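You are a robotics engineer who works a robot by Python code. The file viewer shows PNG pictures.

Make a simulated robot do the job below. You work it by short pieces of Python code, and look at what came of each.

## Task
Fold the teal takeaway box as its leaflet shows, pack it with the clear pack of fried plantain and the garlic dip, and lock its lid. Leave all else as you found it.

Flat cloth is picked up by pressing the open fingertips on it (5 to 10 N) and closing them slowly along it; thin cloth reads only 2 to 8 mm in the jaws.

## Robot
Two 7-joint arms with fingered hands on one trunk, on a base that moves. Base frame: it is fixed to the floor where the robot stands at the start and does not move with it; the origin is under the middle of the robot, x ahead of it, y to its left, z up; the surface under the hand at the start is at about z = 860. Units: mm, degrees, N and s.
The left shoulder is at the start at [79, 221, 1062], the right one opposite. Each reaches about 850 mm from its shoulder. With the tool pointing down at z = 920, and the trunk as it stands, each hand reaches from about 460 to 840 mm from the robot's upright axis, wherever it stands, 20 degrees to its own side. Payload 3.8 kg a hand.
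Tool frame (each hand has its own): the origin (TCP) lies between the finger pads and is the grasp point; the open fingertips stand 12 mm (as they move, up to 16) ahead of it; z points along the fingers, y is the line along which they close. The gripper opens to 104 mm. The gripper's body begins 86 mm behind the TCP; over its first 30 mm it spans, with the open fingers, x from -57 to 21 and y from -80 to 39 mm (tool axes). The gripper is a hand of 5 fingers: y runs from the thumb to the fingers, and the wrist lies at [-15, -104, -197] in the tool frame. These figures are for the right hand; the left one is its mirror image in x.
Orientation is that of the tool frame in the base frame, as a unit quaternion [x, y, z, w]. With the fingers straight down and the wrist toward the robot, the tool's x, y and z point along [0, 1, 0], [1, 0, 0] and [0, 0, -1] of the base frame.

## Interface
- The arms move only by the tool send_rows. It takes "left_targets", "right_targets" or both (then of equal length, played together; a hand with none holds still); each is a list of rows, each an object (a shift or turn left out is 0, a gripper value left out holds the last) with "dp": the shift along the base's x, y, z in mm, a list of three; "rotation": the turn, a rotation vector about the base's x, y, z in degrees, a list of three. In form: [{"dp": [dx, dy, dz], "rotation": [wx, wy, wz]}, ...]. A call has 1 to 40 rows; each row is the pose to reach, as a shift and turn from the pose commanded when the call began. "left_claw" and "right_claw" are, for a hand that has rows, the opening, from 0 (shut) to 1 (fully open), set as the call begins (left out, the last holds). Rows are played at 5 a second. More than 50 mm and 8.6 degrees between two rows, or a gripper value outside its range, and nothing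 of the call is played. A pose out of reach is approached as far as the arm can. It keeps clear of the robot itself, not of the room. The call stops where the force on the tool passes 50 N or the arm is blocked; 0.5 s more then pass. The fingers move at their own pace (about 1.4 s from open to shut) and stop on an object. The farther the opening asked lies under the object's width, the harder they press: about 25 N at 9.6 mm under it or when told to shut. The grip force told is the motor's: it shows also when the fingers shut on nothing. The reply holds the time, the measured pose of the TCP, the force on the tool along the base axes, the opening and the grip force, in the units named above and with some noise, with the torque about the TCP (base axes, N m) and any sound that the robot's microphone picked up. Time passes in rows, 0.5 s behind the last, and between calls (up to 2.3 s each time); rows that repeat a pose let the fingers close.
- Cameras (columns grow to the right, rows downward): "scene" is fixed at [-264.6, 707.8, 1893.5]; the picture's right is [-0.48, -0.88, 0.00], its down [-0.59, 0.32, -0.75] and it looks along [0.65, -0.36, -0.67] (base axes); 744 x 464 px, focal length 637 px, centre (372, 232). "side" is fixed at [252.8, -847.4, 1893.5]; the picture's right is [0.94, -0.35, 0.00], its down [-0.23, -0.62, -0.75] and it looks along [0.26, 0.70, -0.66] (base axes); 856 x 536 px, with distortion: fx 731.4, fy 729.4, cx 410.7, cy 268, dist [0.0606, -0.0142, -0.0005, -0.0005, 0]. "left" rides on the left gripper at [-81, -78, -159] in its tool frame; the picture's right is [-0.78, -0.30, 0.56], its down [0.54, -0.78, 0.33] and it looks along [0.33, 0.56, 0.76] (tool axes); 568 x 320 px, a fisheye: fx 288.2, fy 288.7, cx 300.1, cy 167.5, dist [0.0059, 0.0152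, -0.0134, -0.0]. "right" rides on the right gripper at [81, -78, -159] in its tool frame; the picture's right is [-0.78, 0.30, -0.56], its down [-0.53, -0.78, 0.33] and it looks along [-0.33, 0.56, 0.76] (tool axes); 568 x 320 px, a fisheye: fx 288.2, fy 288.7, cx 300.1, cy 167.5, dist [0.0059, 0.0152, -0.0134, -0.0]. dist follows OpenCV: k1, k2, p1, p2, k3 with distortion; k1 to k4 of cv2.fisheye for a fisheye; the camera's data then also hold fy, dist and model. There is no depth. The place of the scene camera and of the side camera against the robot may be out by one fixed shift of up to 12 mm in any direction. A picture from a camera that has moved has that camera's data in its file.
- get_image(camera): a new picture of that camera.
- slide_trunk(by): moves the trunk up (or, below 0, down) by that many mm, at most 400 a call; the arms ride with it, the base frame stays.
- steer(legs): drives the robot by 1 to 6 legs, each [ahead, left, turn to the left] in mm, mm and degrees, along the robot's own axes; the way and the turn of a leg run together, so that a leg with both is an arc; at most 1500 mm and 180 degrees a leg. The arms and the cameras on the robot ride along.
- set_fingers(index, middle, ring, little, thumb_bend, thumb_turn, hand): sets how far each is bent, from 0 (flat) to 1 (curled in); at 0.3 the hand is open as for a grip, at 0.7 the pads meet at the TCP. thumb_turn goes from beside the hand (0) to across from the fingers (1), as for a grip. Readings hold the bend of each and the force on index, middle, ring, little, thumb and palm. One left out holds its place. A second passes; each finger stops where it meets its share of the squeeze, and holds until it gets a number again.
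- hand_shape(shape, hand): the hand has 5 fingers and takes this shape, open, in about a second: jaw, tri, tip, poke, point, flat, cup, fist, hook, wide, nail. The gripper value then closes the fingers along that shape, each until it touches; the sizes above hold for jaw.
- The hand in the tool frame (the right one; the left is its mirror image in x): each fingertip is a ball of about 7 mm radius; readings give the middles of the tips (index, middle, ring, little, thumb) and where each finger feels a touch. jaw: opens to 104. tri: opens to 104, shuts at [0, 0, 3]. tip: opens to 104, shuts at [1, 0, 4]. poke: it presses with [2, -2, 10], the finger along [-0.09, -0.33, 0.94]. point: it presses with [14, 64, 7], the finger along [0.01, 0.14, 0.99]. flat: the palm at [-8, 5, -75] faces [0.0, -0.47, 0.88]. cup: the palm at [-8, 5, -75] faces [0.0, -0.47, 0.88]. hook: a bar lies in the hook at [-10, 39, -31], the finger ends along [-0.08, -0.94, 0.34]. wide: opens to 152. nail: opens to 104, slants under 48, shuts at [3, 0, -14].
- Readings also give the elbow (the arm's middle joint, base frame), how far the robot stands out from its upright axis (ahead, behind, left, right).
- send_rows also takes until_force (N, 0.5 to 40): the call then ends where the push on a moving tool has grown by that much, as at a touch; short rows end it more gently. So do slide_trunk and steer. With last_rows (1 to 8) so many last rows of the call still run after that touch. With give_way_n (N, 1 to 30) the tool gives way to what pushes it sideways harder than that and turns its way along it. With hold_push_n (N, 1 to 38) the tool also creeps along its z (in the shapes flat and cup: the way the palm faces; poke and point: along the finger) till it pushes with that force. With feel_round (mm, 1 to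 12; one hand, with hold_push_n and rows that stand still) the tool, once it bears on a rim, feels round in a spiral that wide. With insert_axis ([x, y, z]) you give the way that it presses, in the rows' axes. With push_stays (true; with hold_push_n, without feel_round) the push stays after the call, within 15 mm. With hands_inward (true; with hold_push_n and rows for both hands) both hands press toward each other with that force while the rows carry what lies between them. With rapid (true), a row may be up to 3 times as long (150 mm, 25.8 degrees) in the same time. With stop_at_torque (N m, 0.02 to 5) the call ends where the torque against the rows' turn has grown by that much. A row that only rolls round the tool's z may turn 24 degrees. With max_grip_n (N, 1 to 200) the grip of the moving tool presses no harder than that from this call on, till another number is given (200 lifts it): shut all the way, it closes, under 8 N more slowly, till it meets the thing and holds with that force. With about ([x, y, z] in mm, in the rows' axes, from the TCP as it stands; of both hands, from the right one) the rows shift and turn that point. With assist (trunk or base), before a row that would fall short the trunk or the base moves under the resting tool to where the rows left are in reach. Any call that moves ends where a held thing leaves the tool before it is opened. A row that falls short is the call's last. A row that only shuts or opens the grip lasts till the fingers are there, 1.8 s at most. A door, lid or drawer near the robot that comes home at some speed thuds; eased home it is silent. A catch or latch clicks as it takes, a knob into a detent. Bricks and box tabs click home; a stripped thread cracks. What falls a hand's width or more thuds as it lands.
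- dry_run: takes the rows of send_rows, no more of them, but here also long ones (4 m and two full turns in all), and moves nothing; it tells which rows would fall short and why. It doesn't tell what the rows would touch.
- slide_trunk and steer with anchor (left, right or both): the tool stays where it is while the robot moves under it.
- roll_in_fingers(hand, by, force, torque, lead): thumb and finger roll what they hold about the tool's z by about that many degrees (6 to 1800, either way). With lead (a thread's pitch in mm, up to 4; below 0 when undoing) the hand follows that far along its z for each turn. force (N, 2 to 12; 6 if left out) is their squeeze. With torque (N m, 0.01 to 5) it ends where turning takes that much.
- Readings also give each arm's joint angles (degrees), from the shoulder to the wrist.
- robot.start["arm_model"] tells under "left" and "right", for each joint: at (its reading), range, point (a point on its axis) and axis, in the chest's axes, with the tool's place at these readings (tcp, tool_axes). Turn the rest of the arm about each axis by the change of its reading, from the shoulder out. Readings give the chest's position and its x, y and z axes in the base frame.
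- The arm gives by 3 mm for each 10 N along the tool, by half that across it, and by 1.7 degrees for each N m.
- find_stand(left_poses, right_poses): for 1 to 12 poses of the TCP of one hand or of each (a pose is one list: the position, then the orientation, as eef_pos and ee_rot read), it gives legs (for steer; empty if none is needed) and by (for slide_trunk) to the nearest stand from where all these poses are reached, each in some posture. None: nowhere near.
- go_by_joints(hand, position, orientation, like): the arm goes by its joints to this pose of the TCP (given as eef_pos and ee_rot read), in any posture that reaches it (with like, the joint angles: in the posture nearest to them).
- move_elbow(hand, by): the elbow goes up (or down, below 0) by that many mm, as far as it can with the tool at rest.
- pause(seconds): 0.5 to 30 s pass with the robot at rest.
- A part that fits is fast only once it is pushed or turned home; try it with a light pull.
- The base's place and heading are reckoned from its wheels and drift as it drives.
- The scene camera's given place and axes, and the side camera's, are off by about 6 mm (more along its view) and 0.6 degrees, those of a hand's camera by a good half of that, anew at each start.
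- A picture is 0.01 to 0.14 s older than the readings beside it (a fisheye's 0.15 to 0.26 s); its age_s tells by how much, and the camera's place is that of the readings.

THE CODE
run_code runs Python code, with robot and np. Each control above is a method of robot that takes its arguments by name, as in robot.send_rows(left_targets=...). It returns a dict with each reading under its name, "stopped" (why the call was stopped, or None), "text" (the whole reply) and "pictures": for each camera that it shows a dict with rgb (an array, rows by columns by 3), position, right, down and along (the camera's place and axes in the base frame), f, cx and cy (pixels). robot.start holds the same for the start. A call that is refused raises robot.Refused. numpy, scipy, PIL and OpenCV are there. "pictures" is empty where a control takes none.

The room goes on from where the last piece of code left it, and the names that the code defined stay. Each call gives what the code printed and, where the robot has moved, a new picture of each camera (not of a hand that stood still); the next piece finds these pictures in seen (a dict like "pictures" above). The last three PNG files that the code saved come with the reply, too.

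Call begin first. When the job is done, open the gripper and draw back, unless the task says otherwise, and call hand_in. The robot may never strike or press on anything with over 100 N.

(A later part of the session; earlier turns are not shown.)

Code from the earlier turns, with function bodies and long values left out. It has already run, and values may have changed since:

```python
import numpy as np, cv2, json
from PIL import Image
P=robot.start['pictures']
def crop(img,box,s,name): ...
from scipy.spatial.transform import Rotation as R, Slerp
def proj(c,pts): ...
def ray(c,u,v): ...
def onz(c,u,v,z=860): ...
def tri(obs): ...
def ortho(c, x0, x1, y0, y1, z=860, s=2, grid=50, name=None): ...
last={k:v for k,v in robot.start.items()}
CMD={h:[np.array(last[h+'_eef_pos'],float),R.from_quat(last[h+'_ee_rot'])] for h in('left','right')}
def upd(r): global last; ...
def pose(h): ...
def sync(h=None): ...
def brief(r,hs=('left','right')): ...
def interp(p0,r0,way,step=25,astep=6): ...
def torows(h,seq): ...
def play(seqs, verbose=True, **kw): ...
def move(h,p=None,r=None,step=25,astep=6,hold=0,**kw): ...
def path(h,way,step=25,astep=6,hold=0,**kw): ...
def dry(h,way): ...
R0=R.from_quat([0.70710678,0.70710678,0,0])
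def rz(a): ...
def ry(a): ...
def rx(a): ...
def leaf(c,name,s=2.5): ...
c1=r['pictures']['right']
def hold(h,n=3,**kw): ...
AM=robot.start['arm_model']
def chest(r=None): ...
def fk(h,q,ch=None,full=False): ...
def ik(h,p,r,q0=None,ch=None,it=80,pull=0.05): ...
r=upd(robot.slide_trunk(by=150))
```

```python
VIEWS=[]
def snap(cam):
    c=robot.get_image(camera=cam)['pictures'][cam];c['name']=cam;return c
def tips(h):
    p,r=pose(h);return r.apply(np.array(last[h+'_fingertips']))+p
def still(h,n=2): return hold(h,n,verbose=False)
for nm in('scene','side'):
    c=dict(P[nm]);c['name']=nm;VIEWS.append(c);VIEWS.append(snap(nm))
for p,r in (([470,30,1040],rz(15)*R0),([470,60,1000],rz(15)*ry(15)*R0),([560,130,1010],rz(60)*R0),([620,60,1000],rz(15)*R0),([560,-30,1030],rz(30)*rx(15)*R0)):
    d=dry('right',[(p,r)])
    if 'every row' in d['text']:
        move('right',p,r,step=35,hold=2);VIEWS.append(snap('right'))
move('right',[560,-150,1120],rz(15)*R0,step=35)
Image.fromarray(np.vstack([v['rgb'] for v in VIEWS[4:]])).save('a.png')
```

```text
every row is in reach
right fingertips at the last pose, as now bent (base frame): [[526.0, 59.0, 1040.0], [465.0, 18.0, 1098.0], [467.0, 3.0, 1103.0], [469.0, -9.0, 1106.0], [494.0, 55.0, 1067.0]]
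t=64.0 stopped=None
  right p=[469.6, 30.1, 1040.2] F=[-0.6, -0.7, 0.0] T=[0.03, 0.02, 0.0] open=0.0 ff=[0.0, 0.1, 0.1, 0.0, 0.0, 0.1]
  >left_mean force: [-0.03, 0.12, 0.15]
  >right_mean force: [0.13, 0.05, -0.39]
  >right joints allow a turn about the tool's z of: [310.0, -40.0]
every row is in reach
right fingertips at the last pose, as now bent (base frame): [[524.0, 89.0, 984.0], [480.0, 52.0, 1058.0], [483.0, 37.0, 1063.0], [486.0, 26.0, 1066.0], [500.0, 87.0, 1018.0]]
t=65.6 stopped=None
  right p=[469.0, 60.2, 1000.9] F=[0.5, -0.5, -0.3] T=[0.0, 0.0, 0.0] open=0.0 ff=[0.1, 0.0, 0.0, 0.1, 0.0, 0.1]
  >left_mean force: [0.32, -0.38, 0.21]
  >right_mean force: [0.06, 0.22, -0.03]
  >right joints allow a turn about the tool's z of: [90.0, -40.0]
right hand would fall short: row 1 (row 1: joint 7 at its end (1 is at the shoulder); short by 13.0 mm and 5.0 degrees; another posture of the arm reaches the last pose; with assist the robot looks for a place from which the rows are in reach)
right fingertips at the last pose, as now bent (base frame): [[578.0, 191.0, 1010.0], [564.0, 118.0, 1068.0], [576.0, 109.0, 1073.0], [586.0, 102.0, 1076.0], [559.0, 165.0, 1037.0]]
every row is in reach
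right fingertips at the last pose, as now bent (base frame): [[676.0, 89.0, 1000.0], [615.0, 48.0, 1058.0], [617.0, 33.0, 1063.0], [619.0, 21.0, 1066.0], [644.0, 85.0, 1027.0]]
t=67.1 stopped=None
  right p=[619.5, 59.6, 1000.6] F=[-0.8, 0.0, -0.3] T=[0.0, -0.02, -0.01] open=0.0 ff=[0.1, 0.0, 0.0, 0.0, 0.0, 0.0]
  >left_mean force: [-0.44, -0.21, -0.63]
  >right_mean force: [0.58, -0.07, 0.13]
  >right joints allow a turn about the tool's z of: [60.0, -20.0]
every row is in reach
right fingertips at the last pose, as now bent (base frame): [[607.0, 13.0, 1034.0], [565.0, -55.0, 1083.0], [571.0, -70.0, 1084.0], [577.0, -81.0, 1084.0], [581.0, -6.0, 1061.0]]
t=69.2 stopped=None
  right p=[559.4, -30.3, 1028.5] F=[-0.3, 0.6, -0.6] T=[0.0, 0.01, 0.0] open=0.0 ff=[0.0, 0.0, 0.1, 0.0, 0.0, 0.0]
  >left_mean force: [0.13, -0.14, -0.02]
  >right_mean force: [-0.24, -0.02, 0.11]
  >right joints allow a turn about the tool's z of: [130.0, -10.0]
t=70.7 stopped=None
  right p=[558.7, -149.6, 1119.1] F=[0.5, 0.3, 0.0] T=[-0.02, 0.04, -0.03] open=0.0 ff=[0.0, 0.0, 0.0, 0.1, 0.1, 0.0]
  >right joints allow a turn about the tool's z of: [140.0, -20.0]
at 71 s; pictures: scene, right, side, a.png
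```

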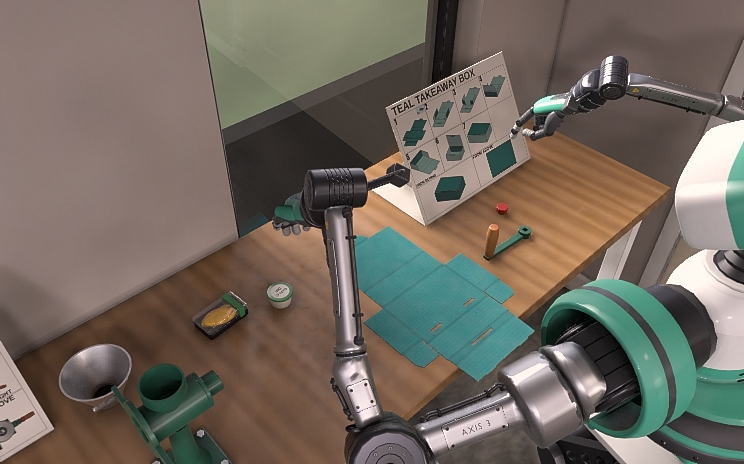

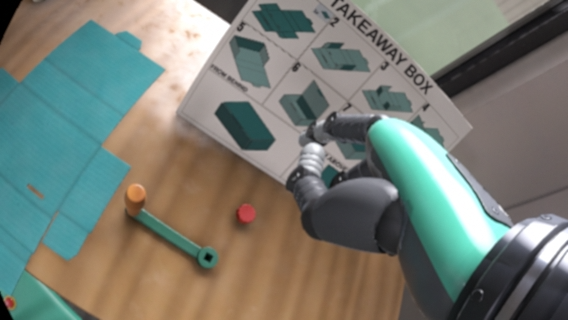

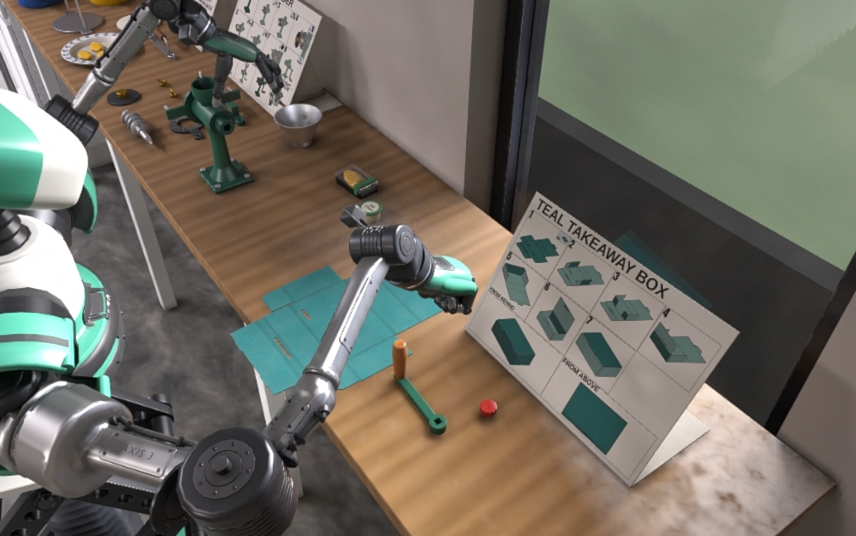

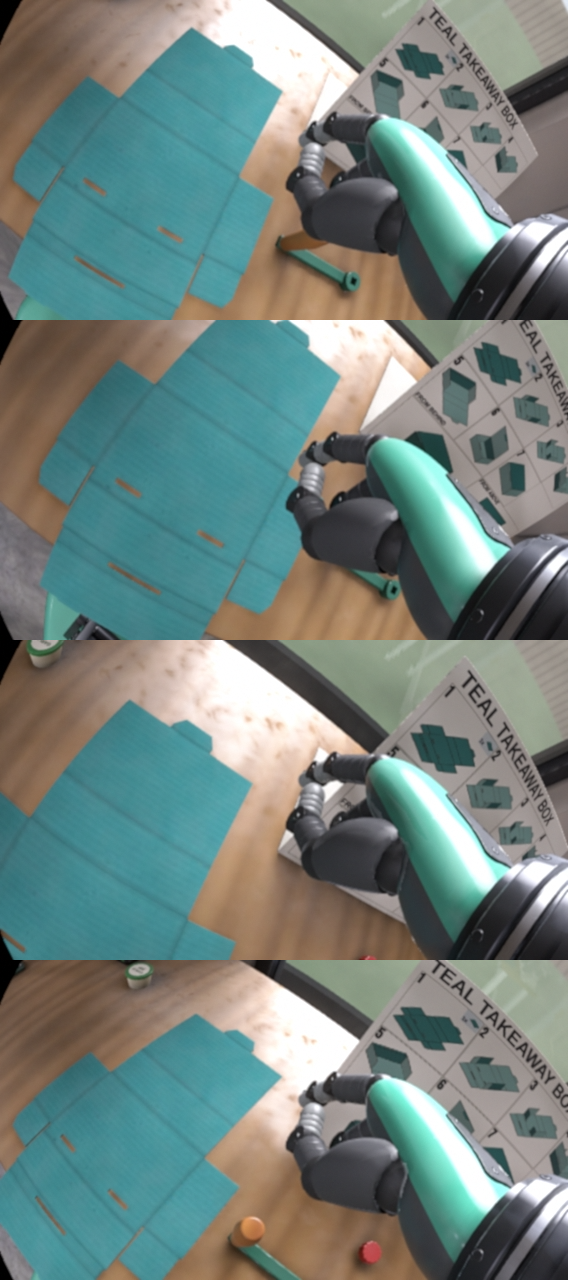

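```python
VIEWS.append(snap('right'))
for v in (P['right'],c1):
    v=dict(v);v['name']='right';VIEWS.append(v)
n0=len(VIEWS)
upd(robot.hand_shape(shape='point',hand='left'))
VIEWS.append(snap('left'))
for p,r in (([450,300,1080],rz(15)*R0),([440,250,1000],rz(10)*ry(15)*R0),([520,200,1020],rz(-20)*R0),([600,290,1000],rz(15)*R0),([560,380,1030],rz(-10)*rx(-15)*R0),([620,540,1010],rz(10)*R0)):
    d=robot.dry_run(left_targets=torows('left',[(np.array(p,float),r)]))
    if 'every row' in d['text']:
        move('left',p,r,step=35,hold=2,verbose=False);VIEWS.append(snap('left'))
    else: print(d['text'])
brief(last)
Image.fromarray(np.vstack([v['rgb'] for v in VIEWS[n0+1:]])).save('a.png')
BF=dict(o=np.array([413.,127.,861.]),a=15.2)
def B(u,v,z=0,F=None):
    F=F or BF
    return F['o']+rz(F['a']).apply([u,v,z])
def Binv(p,F=None):
    F=F or BF
    return rz(-F['a']).apply(np.array(p)-F['o'])
def orthoB(c,u0,u1,v0,v1,z=0,s=2,grid=20,name=None,F=None):
    F=F or BF
    c2=dict(c);Ri=rz(-F['a'])
    c2['position']=Ri.apply(c['position']-F['o'])
    for k in('right','down','along'):c2[k]=Ri.apply(c[k])
    return ortho(c2,u0,u1,v0,v1,z,s,grid,name)
orthoB(VIEWS[5],-150,200,-170,170,s=3.5,name='b.png');
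```

```text
t=82.0 stopped=None
  left p=[618.6, 538.9, 1013.5] F=[0.1, -0.7, -0.2] T=[0.01, -0.01, -0.01] open=0.1 ff=[0.0, 0.0, 0.0, 0.0, 0.1, 0.0]
  right p=[558.9, -149.7, 1119.4] F=[0.0, 0.4, -0.6] T=[0.0, 0.01, 0.02] open=0.0 ff=[0.0, 0.0, 0.1, 0.0, 0.1, 0.0]
  >left_mean force: [0.18, 0.77, -0.4]
  >right_mean force: [0.07, -0.29, -0.15]
  >left joints allow a turn about the tool's z of: [30.0, -80.0]
at 82 s; pictures: scene, left, side, a.png, b.png
```

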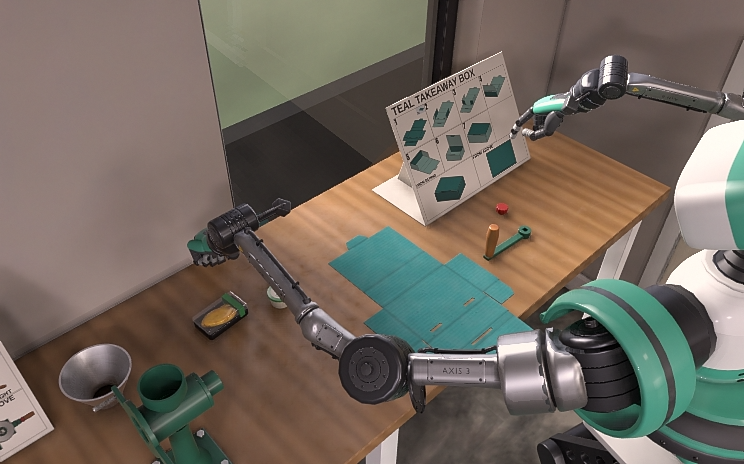

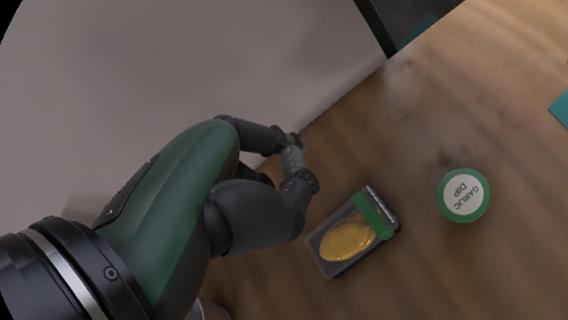

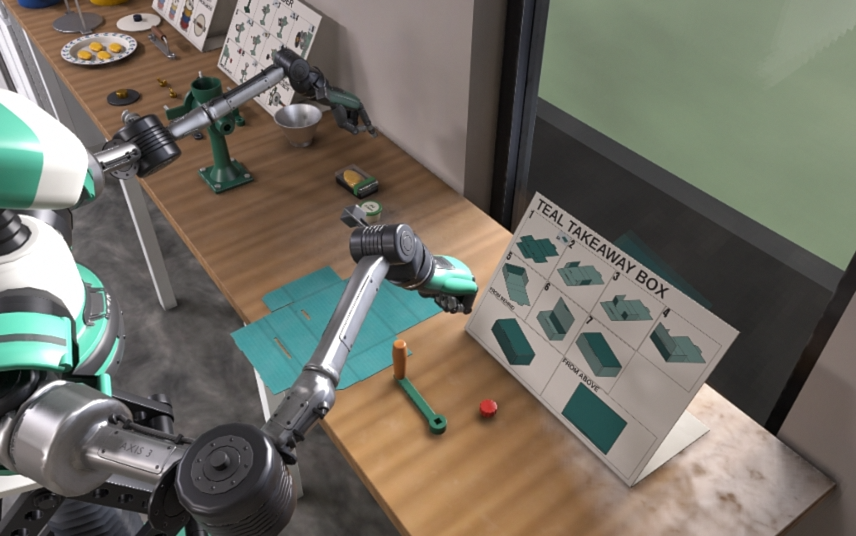

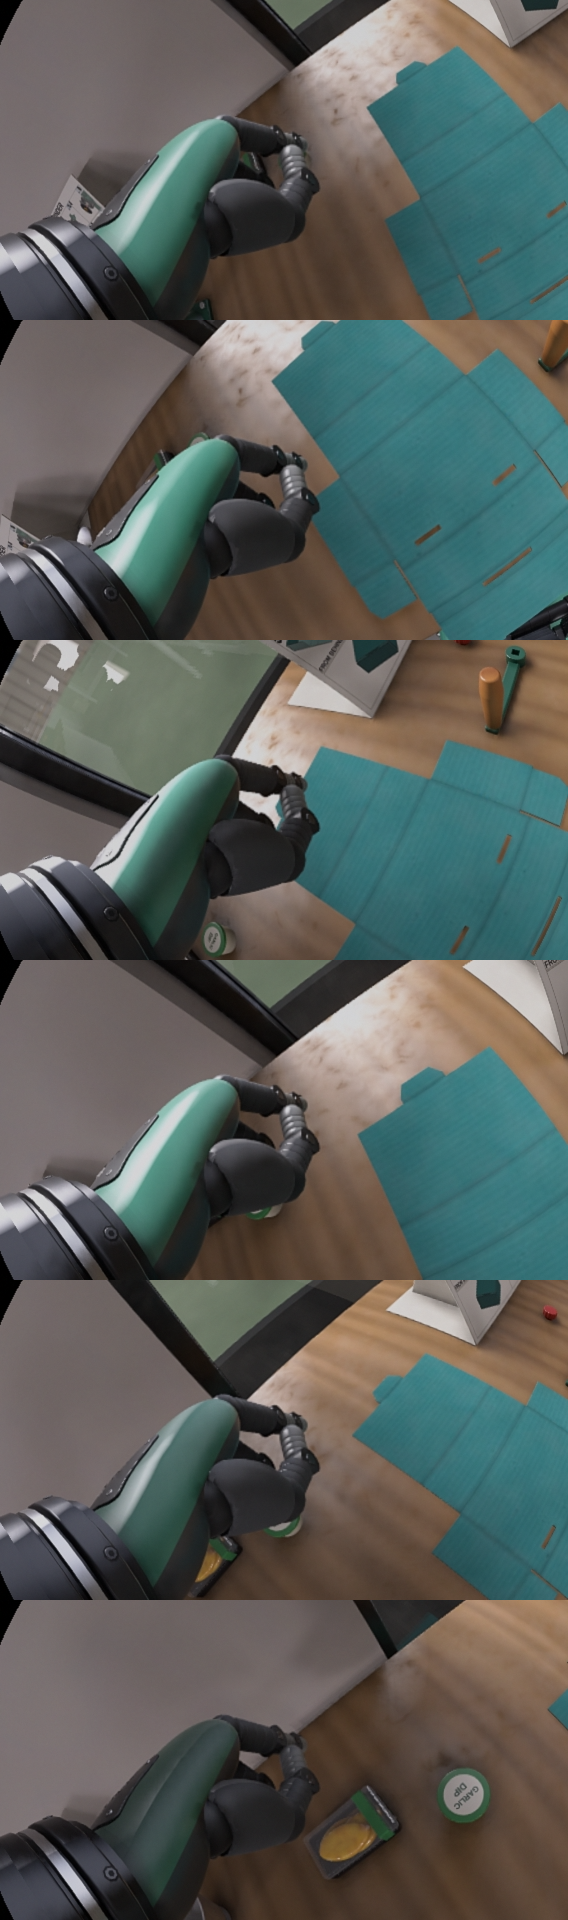

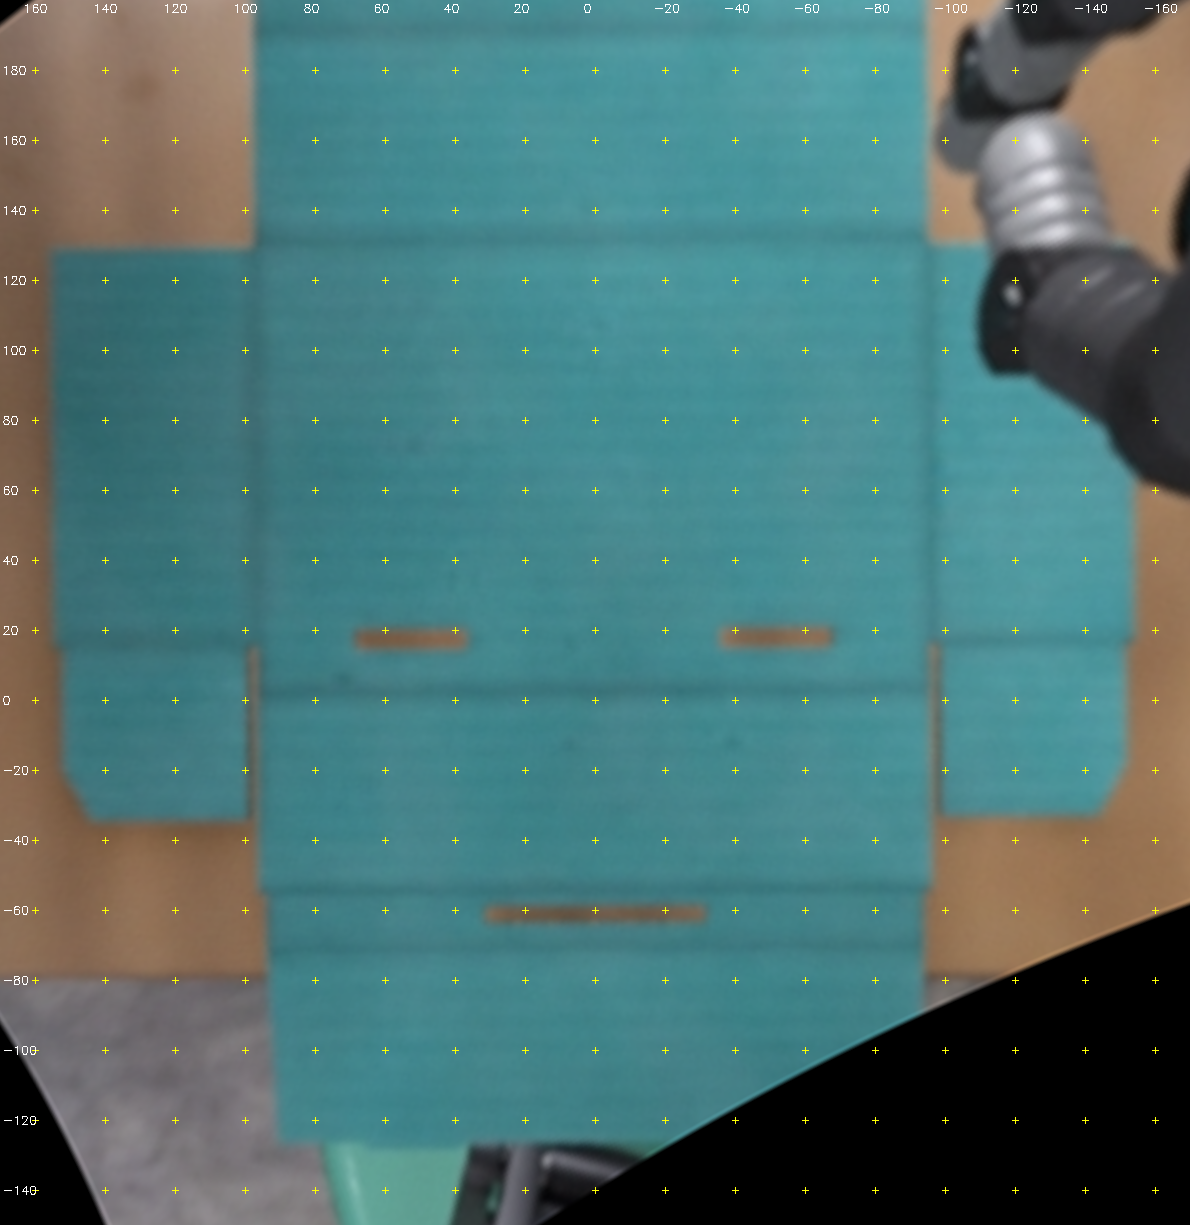

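```python
from scipy.optimize import least_squares
from scipy.ndimage import map_coordinates, gaussian_filter
CORR={k:np.zeros(6) for k in('scene','side','left','right')}
def cal(c,corr=None,name=None):
    name=name or c['name']
    x=(corr or CORR)[name];M=np.array([c['right'],c['down'],c['along']]).T
    U,_,Vt=np.linalg.svd(M);M=U@Vt
    M2=M@R.from_rotvec(np.radians(x[3:])).as_matrix()
    d=dict(c);d['position']=c['position']+M@x[:3];d['right'],d['down'],d['along']=M2.T;d['name']=name
    return d
def teal(c):
    im=c['rgb'].astype(float)
    return (im[...,1]-im[...,0])
# dims: hw, wall_far, wall_out, ear_near, lid_far, slot u, slot half w, tslot u, tongue
dims0=np.array([96,127.5,154.5,-36,309,15,-63.5,-128,332.])
def segs(d):
    hw,wf,wo,en,lf,su,tu,ie,tg=d;S=[]
    for s in(1,-1):
        S+=[((135,s*hw),(lf-4,s*hw),(0,s)),((wf,s*103),(wf,s*150),(1,0)),((20,s*wo),(122,s*wo),(0,s)),((en,s*104),(en,s*140),(-1,0)),((lf,s*36),(lf,s*92),(1,0)),((-54,s*hw),(-40,s*hw),(0,s))]
    S+=[((tg,-14),(tg,14),(1,0))]
    return S
def edgepts(c,F,d,rng):
    T=teal(c);out=[];H,W=T.shape
    for k,(a,b,n) in enumerate(segs(d)):
        a=np.array(a);b=np.array(b);n=np.array(n);N=max(3,int(np.linalg.norm(b-a)/8))
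        for t in np.linspace(0,1,N):
            p=a+(b-a)*t;ss=np.arange(-rng,rng+.01,0.25)
            uv=proj(c,F['o']+rz(F['a']).apply(np.c_[p+ss[:,None]*n,np.zeros(len(ss))]))
            if uv.min()<3 or uv[:,0].max()>W-4 or uv[:,1].max()>H-4: continue
            pr=map_coordinates(T,[uv[:,1],uv[:,0]],order=1)
            i0,o0=pr[:4].mean(),pr[-4:].mean()
            if i0<25 or o0>-3: continue
            m=(i0+o0)/2;j=np.where((pr[:-1]>=m)&(pr[1:]<m))[0]
            if len(j)!=1: continue
            j=j[0];f=(pr[j]-m)/(pr[j]-pr[j+1]);out.append((k,*(uv[j]*(1-f)+uv[j+1]*f)))
    return out
names=['scene','side','left','right']
def unpack(x):
    return dict(o=x[:3],a=x[3]),x[4:13],{n:x[13+6*i:19+6*i] for i,n in enumerate(names)}
x=np.r_[415,127.5,861,15.2,dims0,np.zeros(24)]
def camray(c,u,v):
    c0=dict(c);c0['right'],c0['down'],c0['along']=np.eye(3);return ray(c0,u,v)
for rng in (16,8,5):
    F,d,co=unpack(x)
    OBS=[]
    for v in VIEWS:
        e=edgepts(cal(v,co),F,d,rng if v['name'] in('left','right') else rng+2)
        if e: OBS.append((v,np.array([q[0] for q in e]),np.array([camray(v,q[1],q[2]) for q in e])))
    def res(x,det=False):
        F,d,co=unpack(x);S=segs(d);A=np.array([s[0] for s in S],float);Nn=np.array([s[2] for s in S],float);out=[]
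        for v,k,rr in OBS:
            c=cal(v,co);w=rr@np.array([c['right'],c['down'],c['along']])
            p=c['position']+w*((F['o'][2]-c['position'][2])/w[:,2])[:,None]
            q=rz(-F['a']).apply(p-F['o'])[:,:2]
            out.append(((q-A[k])*Nn[k]).sum(1))
        if det: return out
        pri=[co[n]/np.array([s,s,s,a,a,a])*3 for n,s,a in(('scene',8,.6),('side',8,.6),('left',3,.35),('right',3,.35))]
        return np.concatenate(out+pri+[(d-dims0)*np.array([.1,5,.1,.1,.1,1,1,1,.1])])
    x=least_squares(res,x,loss='soft_l1').x
    print(rng,[(o[0]['name'][0],len(r_),round(float(r_.std()),2)) for o,r_ in zip(OBS,res(x,True))])
F,d,co=unpack(x);np.set_printoptions(precision=2);print(F,d,co)
```

```text
16 [('s', 85, 0.65), ('s', 87, 3.34), ('s', 66, 0.44), ('s', 82, 0.43), ('r', 95, 1.42), ('r', 68, 0.74), ('r', 67, 0.66), ('r', 102, 0.91), ('r', 83, 0.61), ('r', 70, 1.29), ('r', 78, 0.93), ('l', 89, 0.53), ('l', 78, 0.31), ('l', 72, 0.27), ('l', 60, 1.51), ('l', 51, 0.33), ('l', 78, 1.36), ('l', 3, 2.25)]
8 [('s', 89, 0.26), ('s', 89, 0.99), ('s', 70, 0.44), ('s', 83, 0.41), ('r', 97, 1.39), ('r', 75, 0.73), ('r', 68, 0.64), ('r', 105, 0.85), ('r', 86, 0.57), ('r', 75, 1.26), ('r', 87, 0.95), ('l', 93, 0.51), ('l', 82, 0.29), ('l', 77, 0.27), ('l', 59, 0.76), ('l', 52, 0.27), ('l', 82, 1.35), ('l', 6, 2.3)]
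5 [('s', 89, 0.22), ('s', 88, 0.57), ('s', 70, 0.32), ('s', 84, 0.34), ('r', 90, 1.15), ('r', 73, 0.67), ('r', 68, 0.54), ('r', 105, 0.6), ('r', 87, 0.4), ('r', 76, 1.1), ('r', 88, 0.8), ('l', 93, 0.43), ('l', 84, 0.21), ('l', 77, 0.26), ('l', 61, 0.69), ('l', 53, 0.25), ('l', 84, 1.16), ('l', 6, 2.19)]
{'o': array([413.52, 125.74, 861.69]), 'a': np.float64(14.854488053451961)} [  96.05  127.5   154.21  -35.71  309.93   15.    -63.5  -128.    333.91] {'scene': array([-1.56, -1.46,  3.03, -0.37,  0.28, -0.59]), 'side': array([ 2.55,  2.04, -3.12, -0.08, -0.15,  0.05]), 'left': array([-0.63, -1.58,  0.87, -0.01, -0.09, -0.16]), 'right': array([ 3.27,  4.78,  0.46,  0.07, -0.22,  0.94])}
at 82 s; pictures: none, as the robot has not moved
```

```python
CORR.update(co);BF=dict(o=F['o'].copy(),a=float(F['a']));TF=dict(o=F['o'].copy(),a=float(F['a']));DIM=d.copy()
np.set_printoptions(precision=1)
move('left',[480,280,1100],R0,step=35)
move('right',[480,-120,1100],R0,step=35)
t0=last['time']
r=upd(robot.steer(legs=[[-60,0,0]]));print(r['time']-t0,r['stopped'],r['robot x, y, heading']);t0=r['time']
r=upd(robot.steer(legs=[[0,0,14.85]]));print(r['time']-t0,r['stopped'],r['robot x, y, heading']);t0=r['time']
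r=upd(robot.steer(legs=[[-60,0,0]]));print(r['time']-t0,r['stopped'],r['robot x, y, heading']);t0=r['time']
sync();brief(r)
```

```text
t=84.2 stopped=None
  left p=[480.6, 277.8, 1102.8] F=[-0.9, -0.1, 0.1] T=[0.02, -0.01, -0.02] open=0.1 ff=[0.0, 0.0, 0.0, 0.0, 0.0, 0.0]
  >left joints allow a turn about the tool's z of: [190.0, -150.0]
t=85.2 stopped=None
  right p=[479.5, -119.7, 1100.7] F=[0.3, 0.8, 0.3] T=[0.02, 0.03, -0.06] open=0.0 ff=[0.1, 0.0, 0.0, 0.0, 0.0, 0.0]
  >right joints allow a turn about the tool's z of: [310.0, -40.0]
1.5 None [-61.4, -1.1, 0.0]
1.3999999999999915 None [-57.7, 2.6, 14.4]
1.6000000000000085 None [-119.9, -14.2, 14.9]
t=89.7 stopped=None
  left p=[274.8, 377.2, 1102.4] F=[-0.7, -0.5, 0.3] T=[0.02, -0.01, -0.04] open=0.1 ff=[0.0, 0.0, 0.0, 0.0, 0.1, 0.0]
  right p=[375.6, -11.3, 1099.3] F=[-0.4, 0.1, -0.1] T=[-0.03, -0.02, -0.02] open=0.0 ff=[0.0, 0.0, 0.1, 0.0, 0.1, 0.0]
at 90 s; pictures: scene, right, left, side
```

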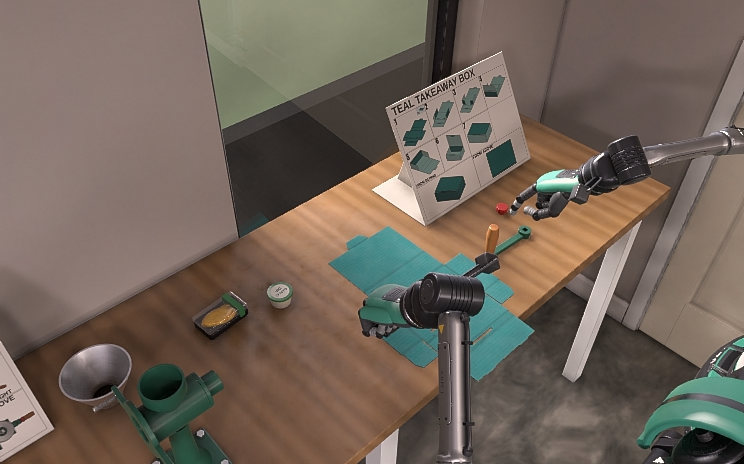

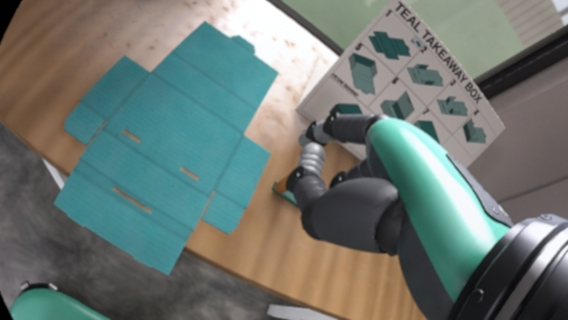

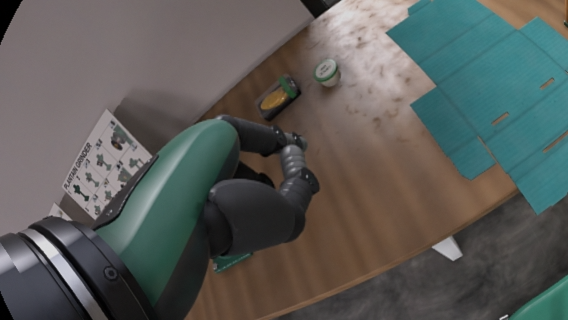

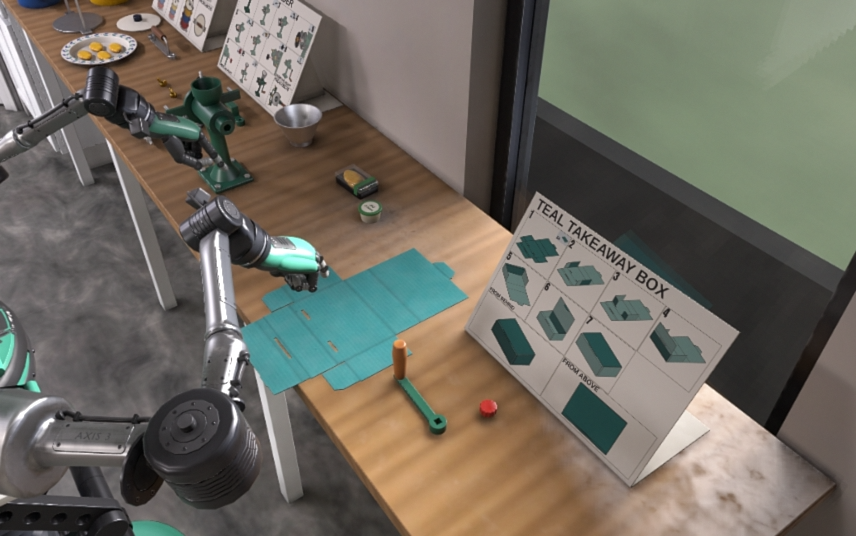

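```python
t0=last['time']
r=upd(robot.steer(legs=[[-60,60,0]]));print(r['time']-t0,r['stopped'],r['robot x, y, heading']);t0=r['time']
r=upd(robot.steer(legs=[[0,60,0]]));print(r['time']-t0,r['stopped'],r['robot x, y, heading']);t0=r['time']
sync();brief(r)
def look(cam):
    c=cal(snap(cam))
    if cam in('scene','side'): c=drift(c)
    return c
DR=dict(t=np.zeros(3),a=0.)
def drift(c):
    d=dict(c);r=rz(DR['a'])
    d['position']=r.apply(c['position'])+DR['t']
    for k in('right','down','along'): d[k]=r.apply(c[k])
    return d
def fitblank(cams,F0,use=None,rngs=(14,7,5),z=False):
    F=dict(o=F0['o'].copy(),a=F0['a']);S=segs(DIM);A=np.array([s[0] for s in S],float);Nn=np.array([s[2] for s in S],float)
    for rng in rngs:
        O=[]
        for c in cams:
            e=[q for q in edgepts(c,F,DIM,rng) if use is None or q[0] in use]
            if e:O.append((c,np.array([q[0] for q in e]),np.array([ray(c,q[1],q[2]) for q in e])))
        def res(x,det=False):
            out=[]
            for c,k,w in O:
                p=c['position']+w*(((x[3] if z else F['o'][2])-c['position'][2])/w[:,2])[:,None]
                q=rz(-x[2]).apply(p-[x[0],x[1],0])[:,:2];out.append(((q-A[k])*Nn[k]).sum(1))
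            return out if det else np.concatenate(out)
        x=least_squares(res,[F['o'][0],F['o'][1],F['a'],F['o'][2]],loss='soft_l1').x
        F=dict(o=np.array([x[0],x[1],x[3] if z else F['o'][2]]),a=float(x[2]))
    print('fit',F['o'],round(F['a'],2),[(len(r_),round(float(np.sqrt((r_**2).mean())),2)) for r_ in res(x,True)])
    return F
def TR(yaw=0,pitch=0,roll=0,F=None):
    # tool orientation in the work frame: pitch>0 swings the fingers forward, yaw>0 to the left
    F=F or TF
    return rz(F['a']+yaw)*ry(-pitch)*rx(roll)*R0
def T(u,v,z=0): return B(u,v,z,TF)
def Tinv(p): return Binv(p,TF)
print(Tinv(pose('left')[0]),Tinv(pose('right')[0]),Tinv([*last['robot x, y, heading'][:2],0]))
sL=interp(*CMD['left'],[(T(20,200,170),TR())]);sR=interp(*CMD['right'],[(T(20,-90,190),TR())])
play({'left':sL+[sL[-1]]*2,'right':sR+[sR[-1]]*2})
cl,cr=look('left'),look('right')
for cs in([cl],[cr],[look('scene')],[look('side')]): fitblank(cs,BF)
F1=fitblank([cl,cr],BF,z=True)
print('leg',Tinv(onz(look('side'),291,498,0)))
```

```text
1.7999999999999972 None [-190.7, 26.1, 14.4]
1.5999999999999943 None [-204.4, 86.7, 14.5]
t=93.1 stopped=None
  left p=[188.6, 476.9, 1103.1] F=[0.2, -0.2, 0.4] T=[0.0, -0.03, 0.04] open=0.1 ff=[0.0, 0.0, 0.0, 0.0, 0.0, 0.1]
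  right p=[287.1, 89.8, 1100.0] F=[0.0, -0.5, -0.3] T=[0.04, 0.01, 0.0] open=0.0 ff=[0.0, 0.1, 0.0, 0.0, 0.0, 0.1]
[-127.4  397.1  241.4] [-131.4   -2.3  238.3] [-607.3  120.7 -861.7]
t=96.9 stopped=None
  left p=[380.7, 323.3, 1032.7] F=[-0.6, -0.5, 0.5] T=[-0.03, 0.03, 0.01] open=0.1 ff=[0.0, 0.1, 0.1, 0.0, 0.0, 0.0]
  right p=[457.3, 44.5, 1051.7] F=[-0.5, -0.1, 0.3] T=[-0.02, 0.03, 0.02] open=0.0 ff=[0.0, 0.0, 0.1, 0.0, 0.0, 0.0]
  >left_mean force: [0.25, 0.07, 0.18]
  >right_mean force: [0.08, -0.21, 0.03]
  >left joints allow a turn about the tool's z of: [90.0, -80.0]
  >right joints allow a turn about the tool's z of: [100.0, -20.0]
fit [413.6 122.9 861.7] 14.51 [(81, 0.37)]
fit [414.9 124.4 861.7] 14.52 [(95, 0.31)]
fit [413.6 125.8 861.7] 14.83 [(76, 0.14)]
fit [413.5 125.7 861.7] 14.85 [(94, 0.23)]
fit [414.4 123.7 861.1] 14.52 [(81, 0.65), (92, 0.57)]
leg [ -29.6  223.9 -861.7]
at 97 s; pictures: scene, right, left, side
```

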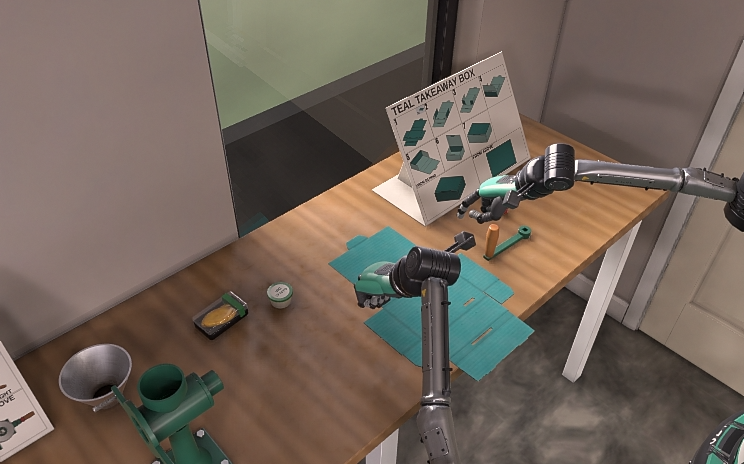

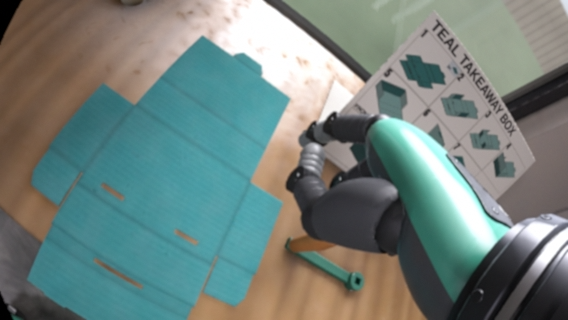

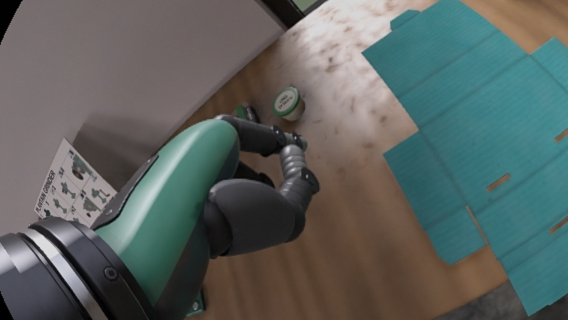

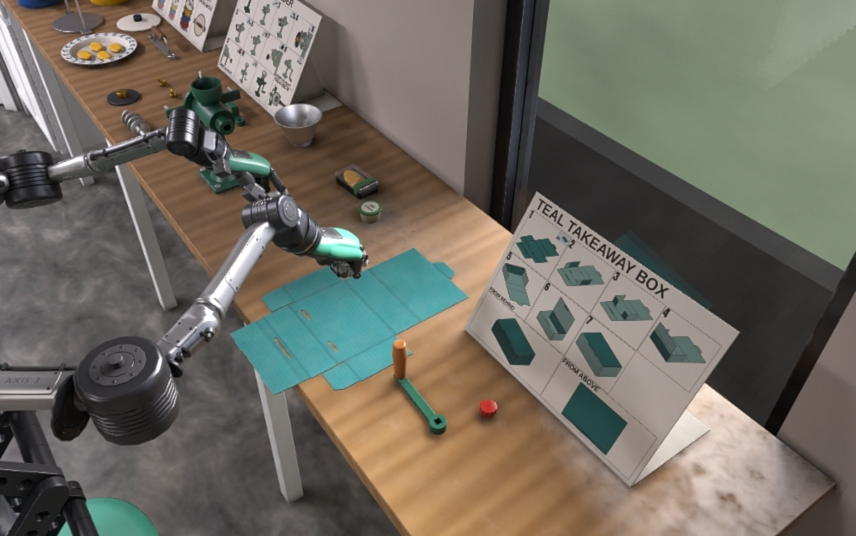

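```python
TF0=dict(o=TF['o'].copy(),a=TF['a'])
def setdrift(Fnew):
    DR['a']=Fnew['a']-TF0['a'];t=Fnew['o']-rz(DR['a']).apply(TF0['o']);t[2]=0;DR['t']=t
    TF['o']=np.array([Fnew['o'][0],Fnew['o'][1],TF0['o'][2]]);TF['a']=Fnew['a']
setdrift(F1);BF=dict(o=TF['o'].copy(),a=TF['a'])
def brief(r,hs=('left','right')):
    s='t=%.1f stopped=%s'%(r['time'],r['stopped'])
    for h in hs:
        s+='\n  %s T=%s F=%s M=%s open=%s ff=%s'%(h,Tinv(r[h+'_eef_pos']),rz(-TF['a']).apply(r[h+'_contact_force']),r[h+'_torque'],r[h+'_opening'],r[h+'_finger forces'])
    for l in r['text'].split('\n'):
        key=l.split(':')[0]
        if key not in robot.start and not l.startswith('at ') and l.strip() and 'joints allow' not in l: s+='\n  >'+l
    print(s)
orthoB(cr,-150,100,-220,220,z=-1.5,s=3,name='a.png')
move('right',T(-60,-160,200),TR(),step=35,verbose=False)
upd(robot.hand_shape(shape='tri',hand='left'))
move('left',T(86,0,120),TR(),left_claw=0.58,hold=4)
print(last['left_fingertips'],Tinv(tips('left')))
move('left',T(86,0,25),TR(),hold=2)
print(last['left_joint angles'],Tinv(last['left_elbow']))
r=move('left',T(86,0,0),step=3,until_force=3)
print(Tinv(tips('left')))
```

```text
!! off left [-22.9  33.6   9.7] 0.22999171839003527
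t=101.6 stopped=None
  left T=[ 72.3  38.3 129.7] F=[ 0.9  0.6 -0.2] M=[0.03, 0.0, -0.02] open=60.5 ff=[0.1, 0.1, 0.1, 0.0, 0.1, 0.0]
  >left hand out of reach, approached as far as the arm can: row 8 (row 8: joint 2 at its end (1 is at the shoulder); short by 17.0 mm and 0.0 degrees)
[[-8.3, 36.8, 3.6], [8.9, 37.0, 3.7], [25.1, -6.6, -55.6], [36.5, -8.3, -62.1], [-0.6, -38.7, 2.9]] [[109.1  30.  126. ]
 [109.3  47.2 125.9]
 [ 65.8  63.5 185.3]
 [ 64.2  74.9 191.7]
 [ 33.6  37.6 126.9]]
!! off left [-22.8  32.4 101.6] 0.22999171839003582
t=102.2 stopped=None
  left T=[ 72.1  37.1 126.6] F=[-0.4 -0.6 -0.5] M=[0.03, -0.01, 0.03] open=60.5 ff=[0.0, 0.0, 0.1, 0.0, 0.0, 0.1]
  >left hand out of reach, approached as far as the arm can: row 1 (row 1: the arm is stretched; short by 20.0 mm and 0.0 degrees)
[85.0, -21.0, -61.7, 14.1, 35.3, -59.3, 39.6] [-320.   211.1  342.5]
!! off left [-21.4  28.5 104.3] 0.5950802620475064
Traceback (most recent call last):
  File "code16", line 22, in <module>
    r=move('left',T(86,0,0),step=3,until_force=3)
  File "code3", line 62, in move
    return play({h:seq+[seq[-1]]*hold},**kw)
  File "code3", line 48, in play
    r=upd(robot.send_rows(**a,**kw))
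          ~~~~~~~~~~~~~~~^^^^^^^^^^
Refused: row 1 steps farther than a row can; nothing moved
at 103 s; pictures: scene, right, left, side, a.png
```

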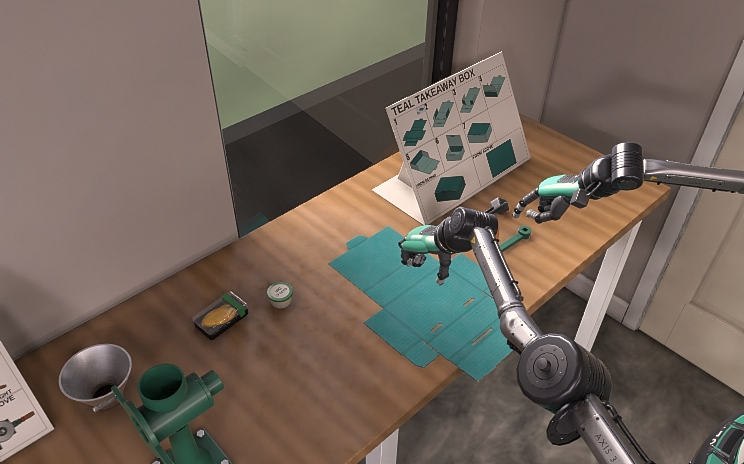

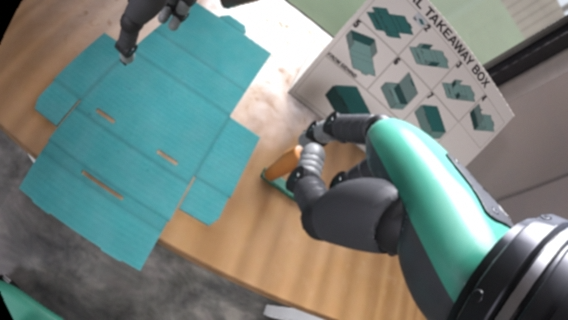

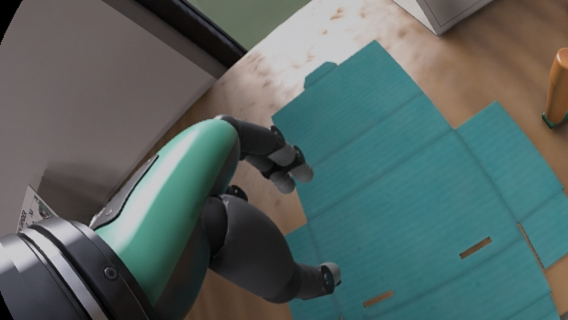

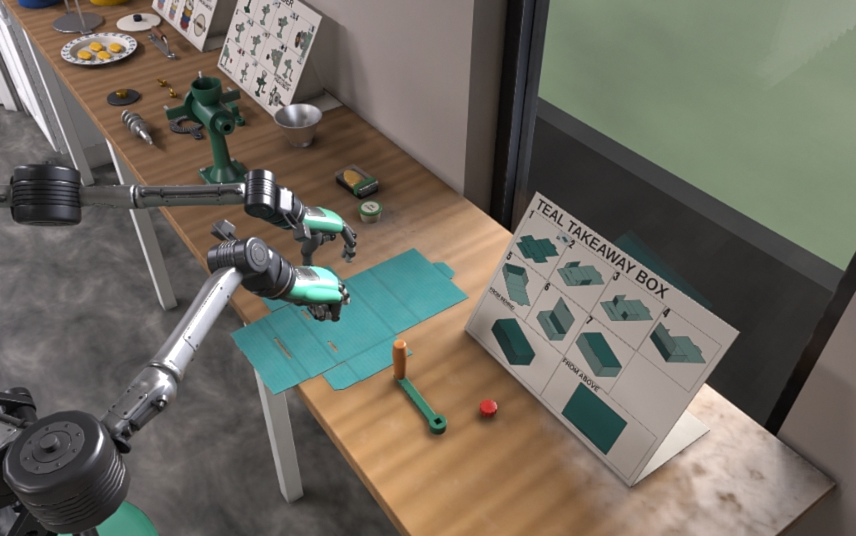

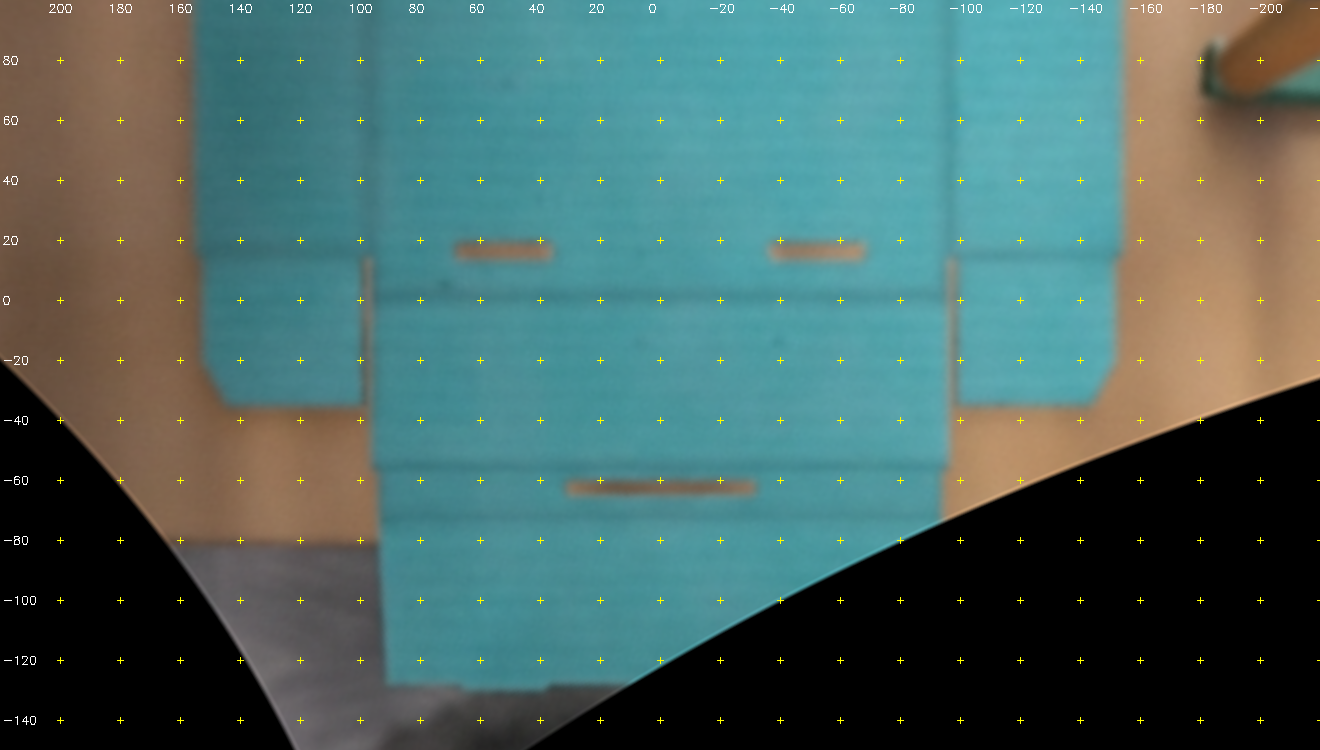

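```python
class Off(Exception): pass
def play(seqs,verbose=True,**kw):
    n=max(len(s) for s in seqs.values())
    seqs={h:s+[s[-1]]*(n-len(s)) for h,s in seqs.items()}
    soft='hold_push_n' in kw or 'give_way_n' in kw
    for i in range(0,n,40):
        a={h+'_targets':torows(h,s[i:i+40]) for h,s in seqs.items()}
        r=upd(robot.send_rows(**a,**kw))
        bad='out of reach' in r['text']
        for h,s in seqs.items():
            p,rr=s[min(i+39,n-1)]
            pm,rm=pose(h)
            off=np.linalg.norm(pm-p)>12 or np.degrees((rm*rr.inv()).magnitude())>6
            if r['stopped'] or soft or off or bad:
                if off and not r['stopped'] and not soft: bad=True
                sync(h)
            else: CMD[h]=[np.array(p,float),rr]
        if bad or (r['stopped'] and 'until_force' not in kw):
            brief(r,tuple(seqs));raise Off()
        if r['stopped']: break
    if verbose: brief(r,tuple(seqs))
    return r
sync()
move('left',T(-20,150,250),TR(),step=35,verbose=False)
move('right',T(-100,-100,300),TR(),step=35,verbose=False)
r=upd(robot.slide_trunk(by=-120));sync()
r=upd(robot.steer(legs=[[50,0,0]]));sync();brief(r)
print(Tinv(last['chest position']),last['chest axes'],Tinv([*last['robot x, y, heading'][:2],0]))
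play({'left':interp(*CMD['left'],[(T(20,200,170),TR())]*1),'right':interp(*CMD['right'],[(T(0,-90,190),TR())])})
still('left')
cl,cr=look('left'),look('right')
F1=fitblank([cl,cr],BF,z=True);setdrift(F1);BF=dict(o=TF['o'].copy(),a=TF['a'])
dry('left',[(T(86,0,120),TR(-15)),(T(86,0,5),TR(-15)),(T(-27,110,5),TR(-15))]);
```

```text
t=110.1 stopped=None
  left T=[ 30.2 148.5 128.9] F=[-0.1 -0.4 -0.3] M=[-0.03, 0.01, -0.01] open=60.5 ff=[0.0, 0.1, 0.1, 0.1, 0.0, 0.0]
  right T=[ -48.9 -100.2  178.7] F=[-0.2  0.4  0.4] M=[-0.01, 0.01, -0.04] open=0.0 ff=[0.0, 0.0, 0.1, 0.1, 0.0, 0.0]
[-533.8  118.8  246.9] [[0.9496, 0.2462, -0.1942], [-0.251, 0.968, 0.0001], [0.188, 0.0486, 0.981]] [-559.7  117.6 -861.7]
t=111.8 stopped=None
  left T=[ 19.4 198.6 171.2] F=[0.1 0.2 0.2] M=[-0.02, 0.01, 0.01] open=60.5 ff=[0.1, 0.0, 0.0, 0.0, 0.0, 0.1]
  right T=[  0.5 -88.8 190.6] F=[-0.4  0.  -0.2] M=[-0.02, 0.03, 0.03] open=0.0 ff=[0.1, 0.0, 0.0, 0.0, 0.0, 0.0]
fit [415.3 121.9 862.8] 14.44 [(81, 1.0), (95, 0.92)]
every row is in reach
left fingertips at the last pose, as now bent (base frame): [[398.0, 212.0, 864.0], [398.0, 229.0, 864.0], [354.0, 246.0, 924.0], [353.0, 258.0, 930.0], [323.0, 221.0, 865.0]]
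at 112 s; pictures: scene, right, left, side
```

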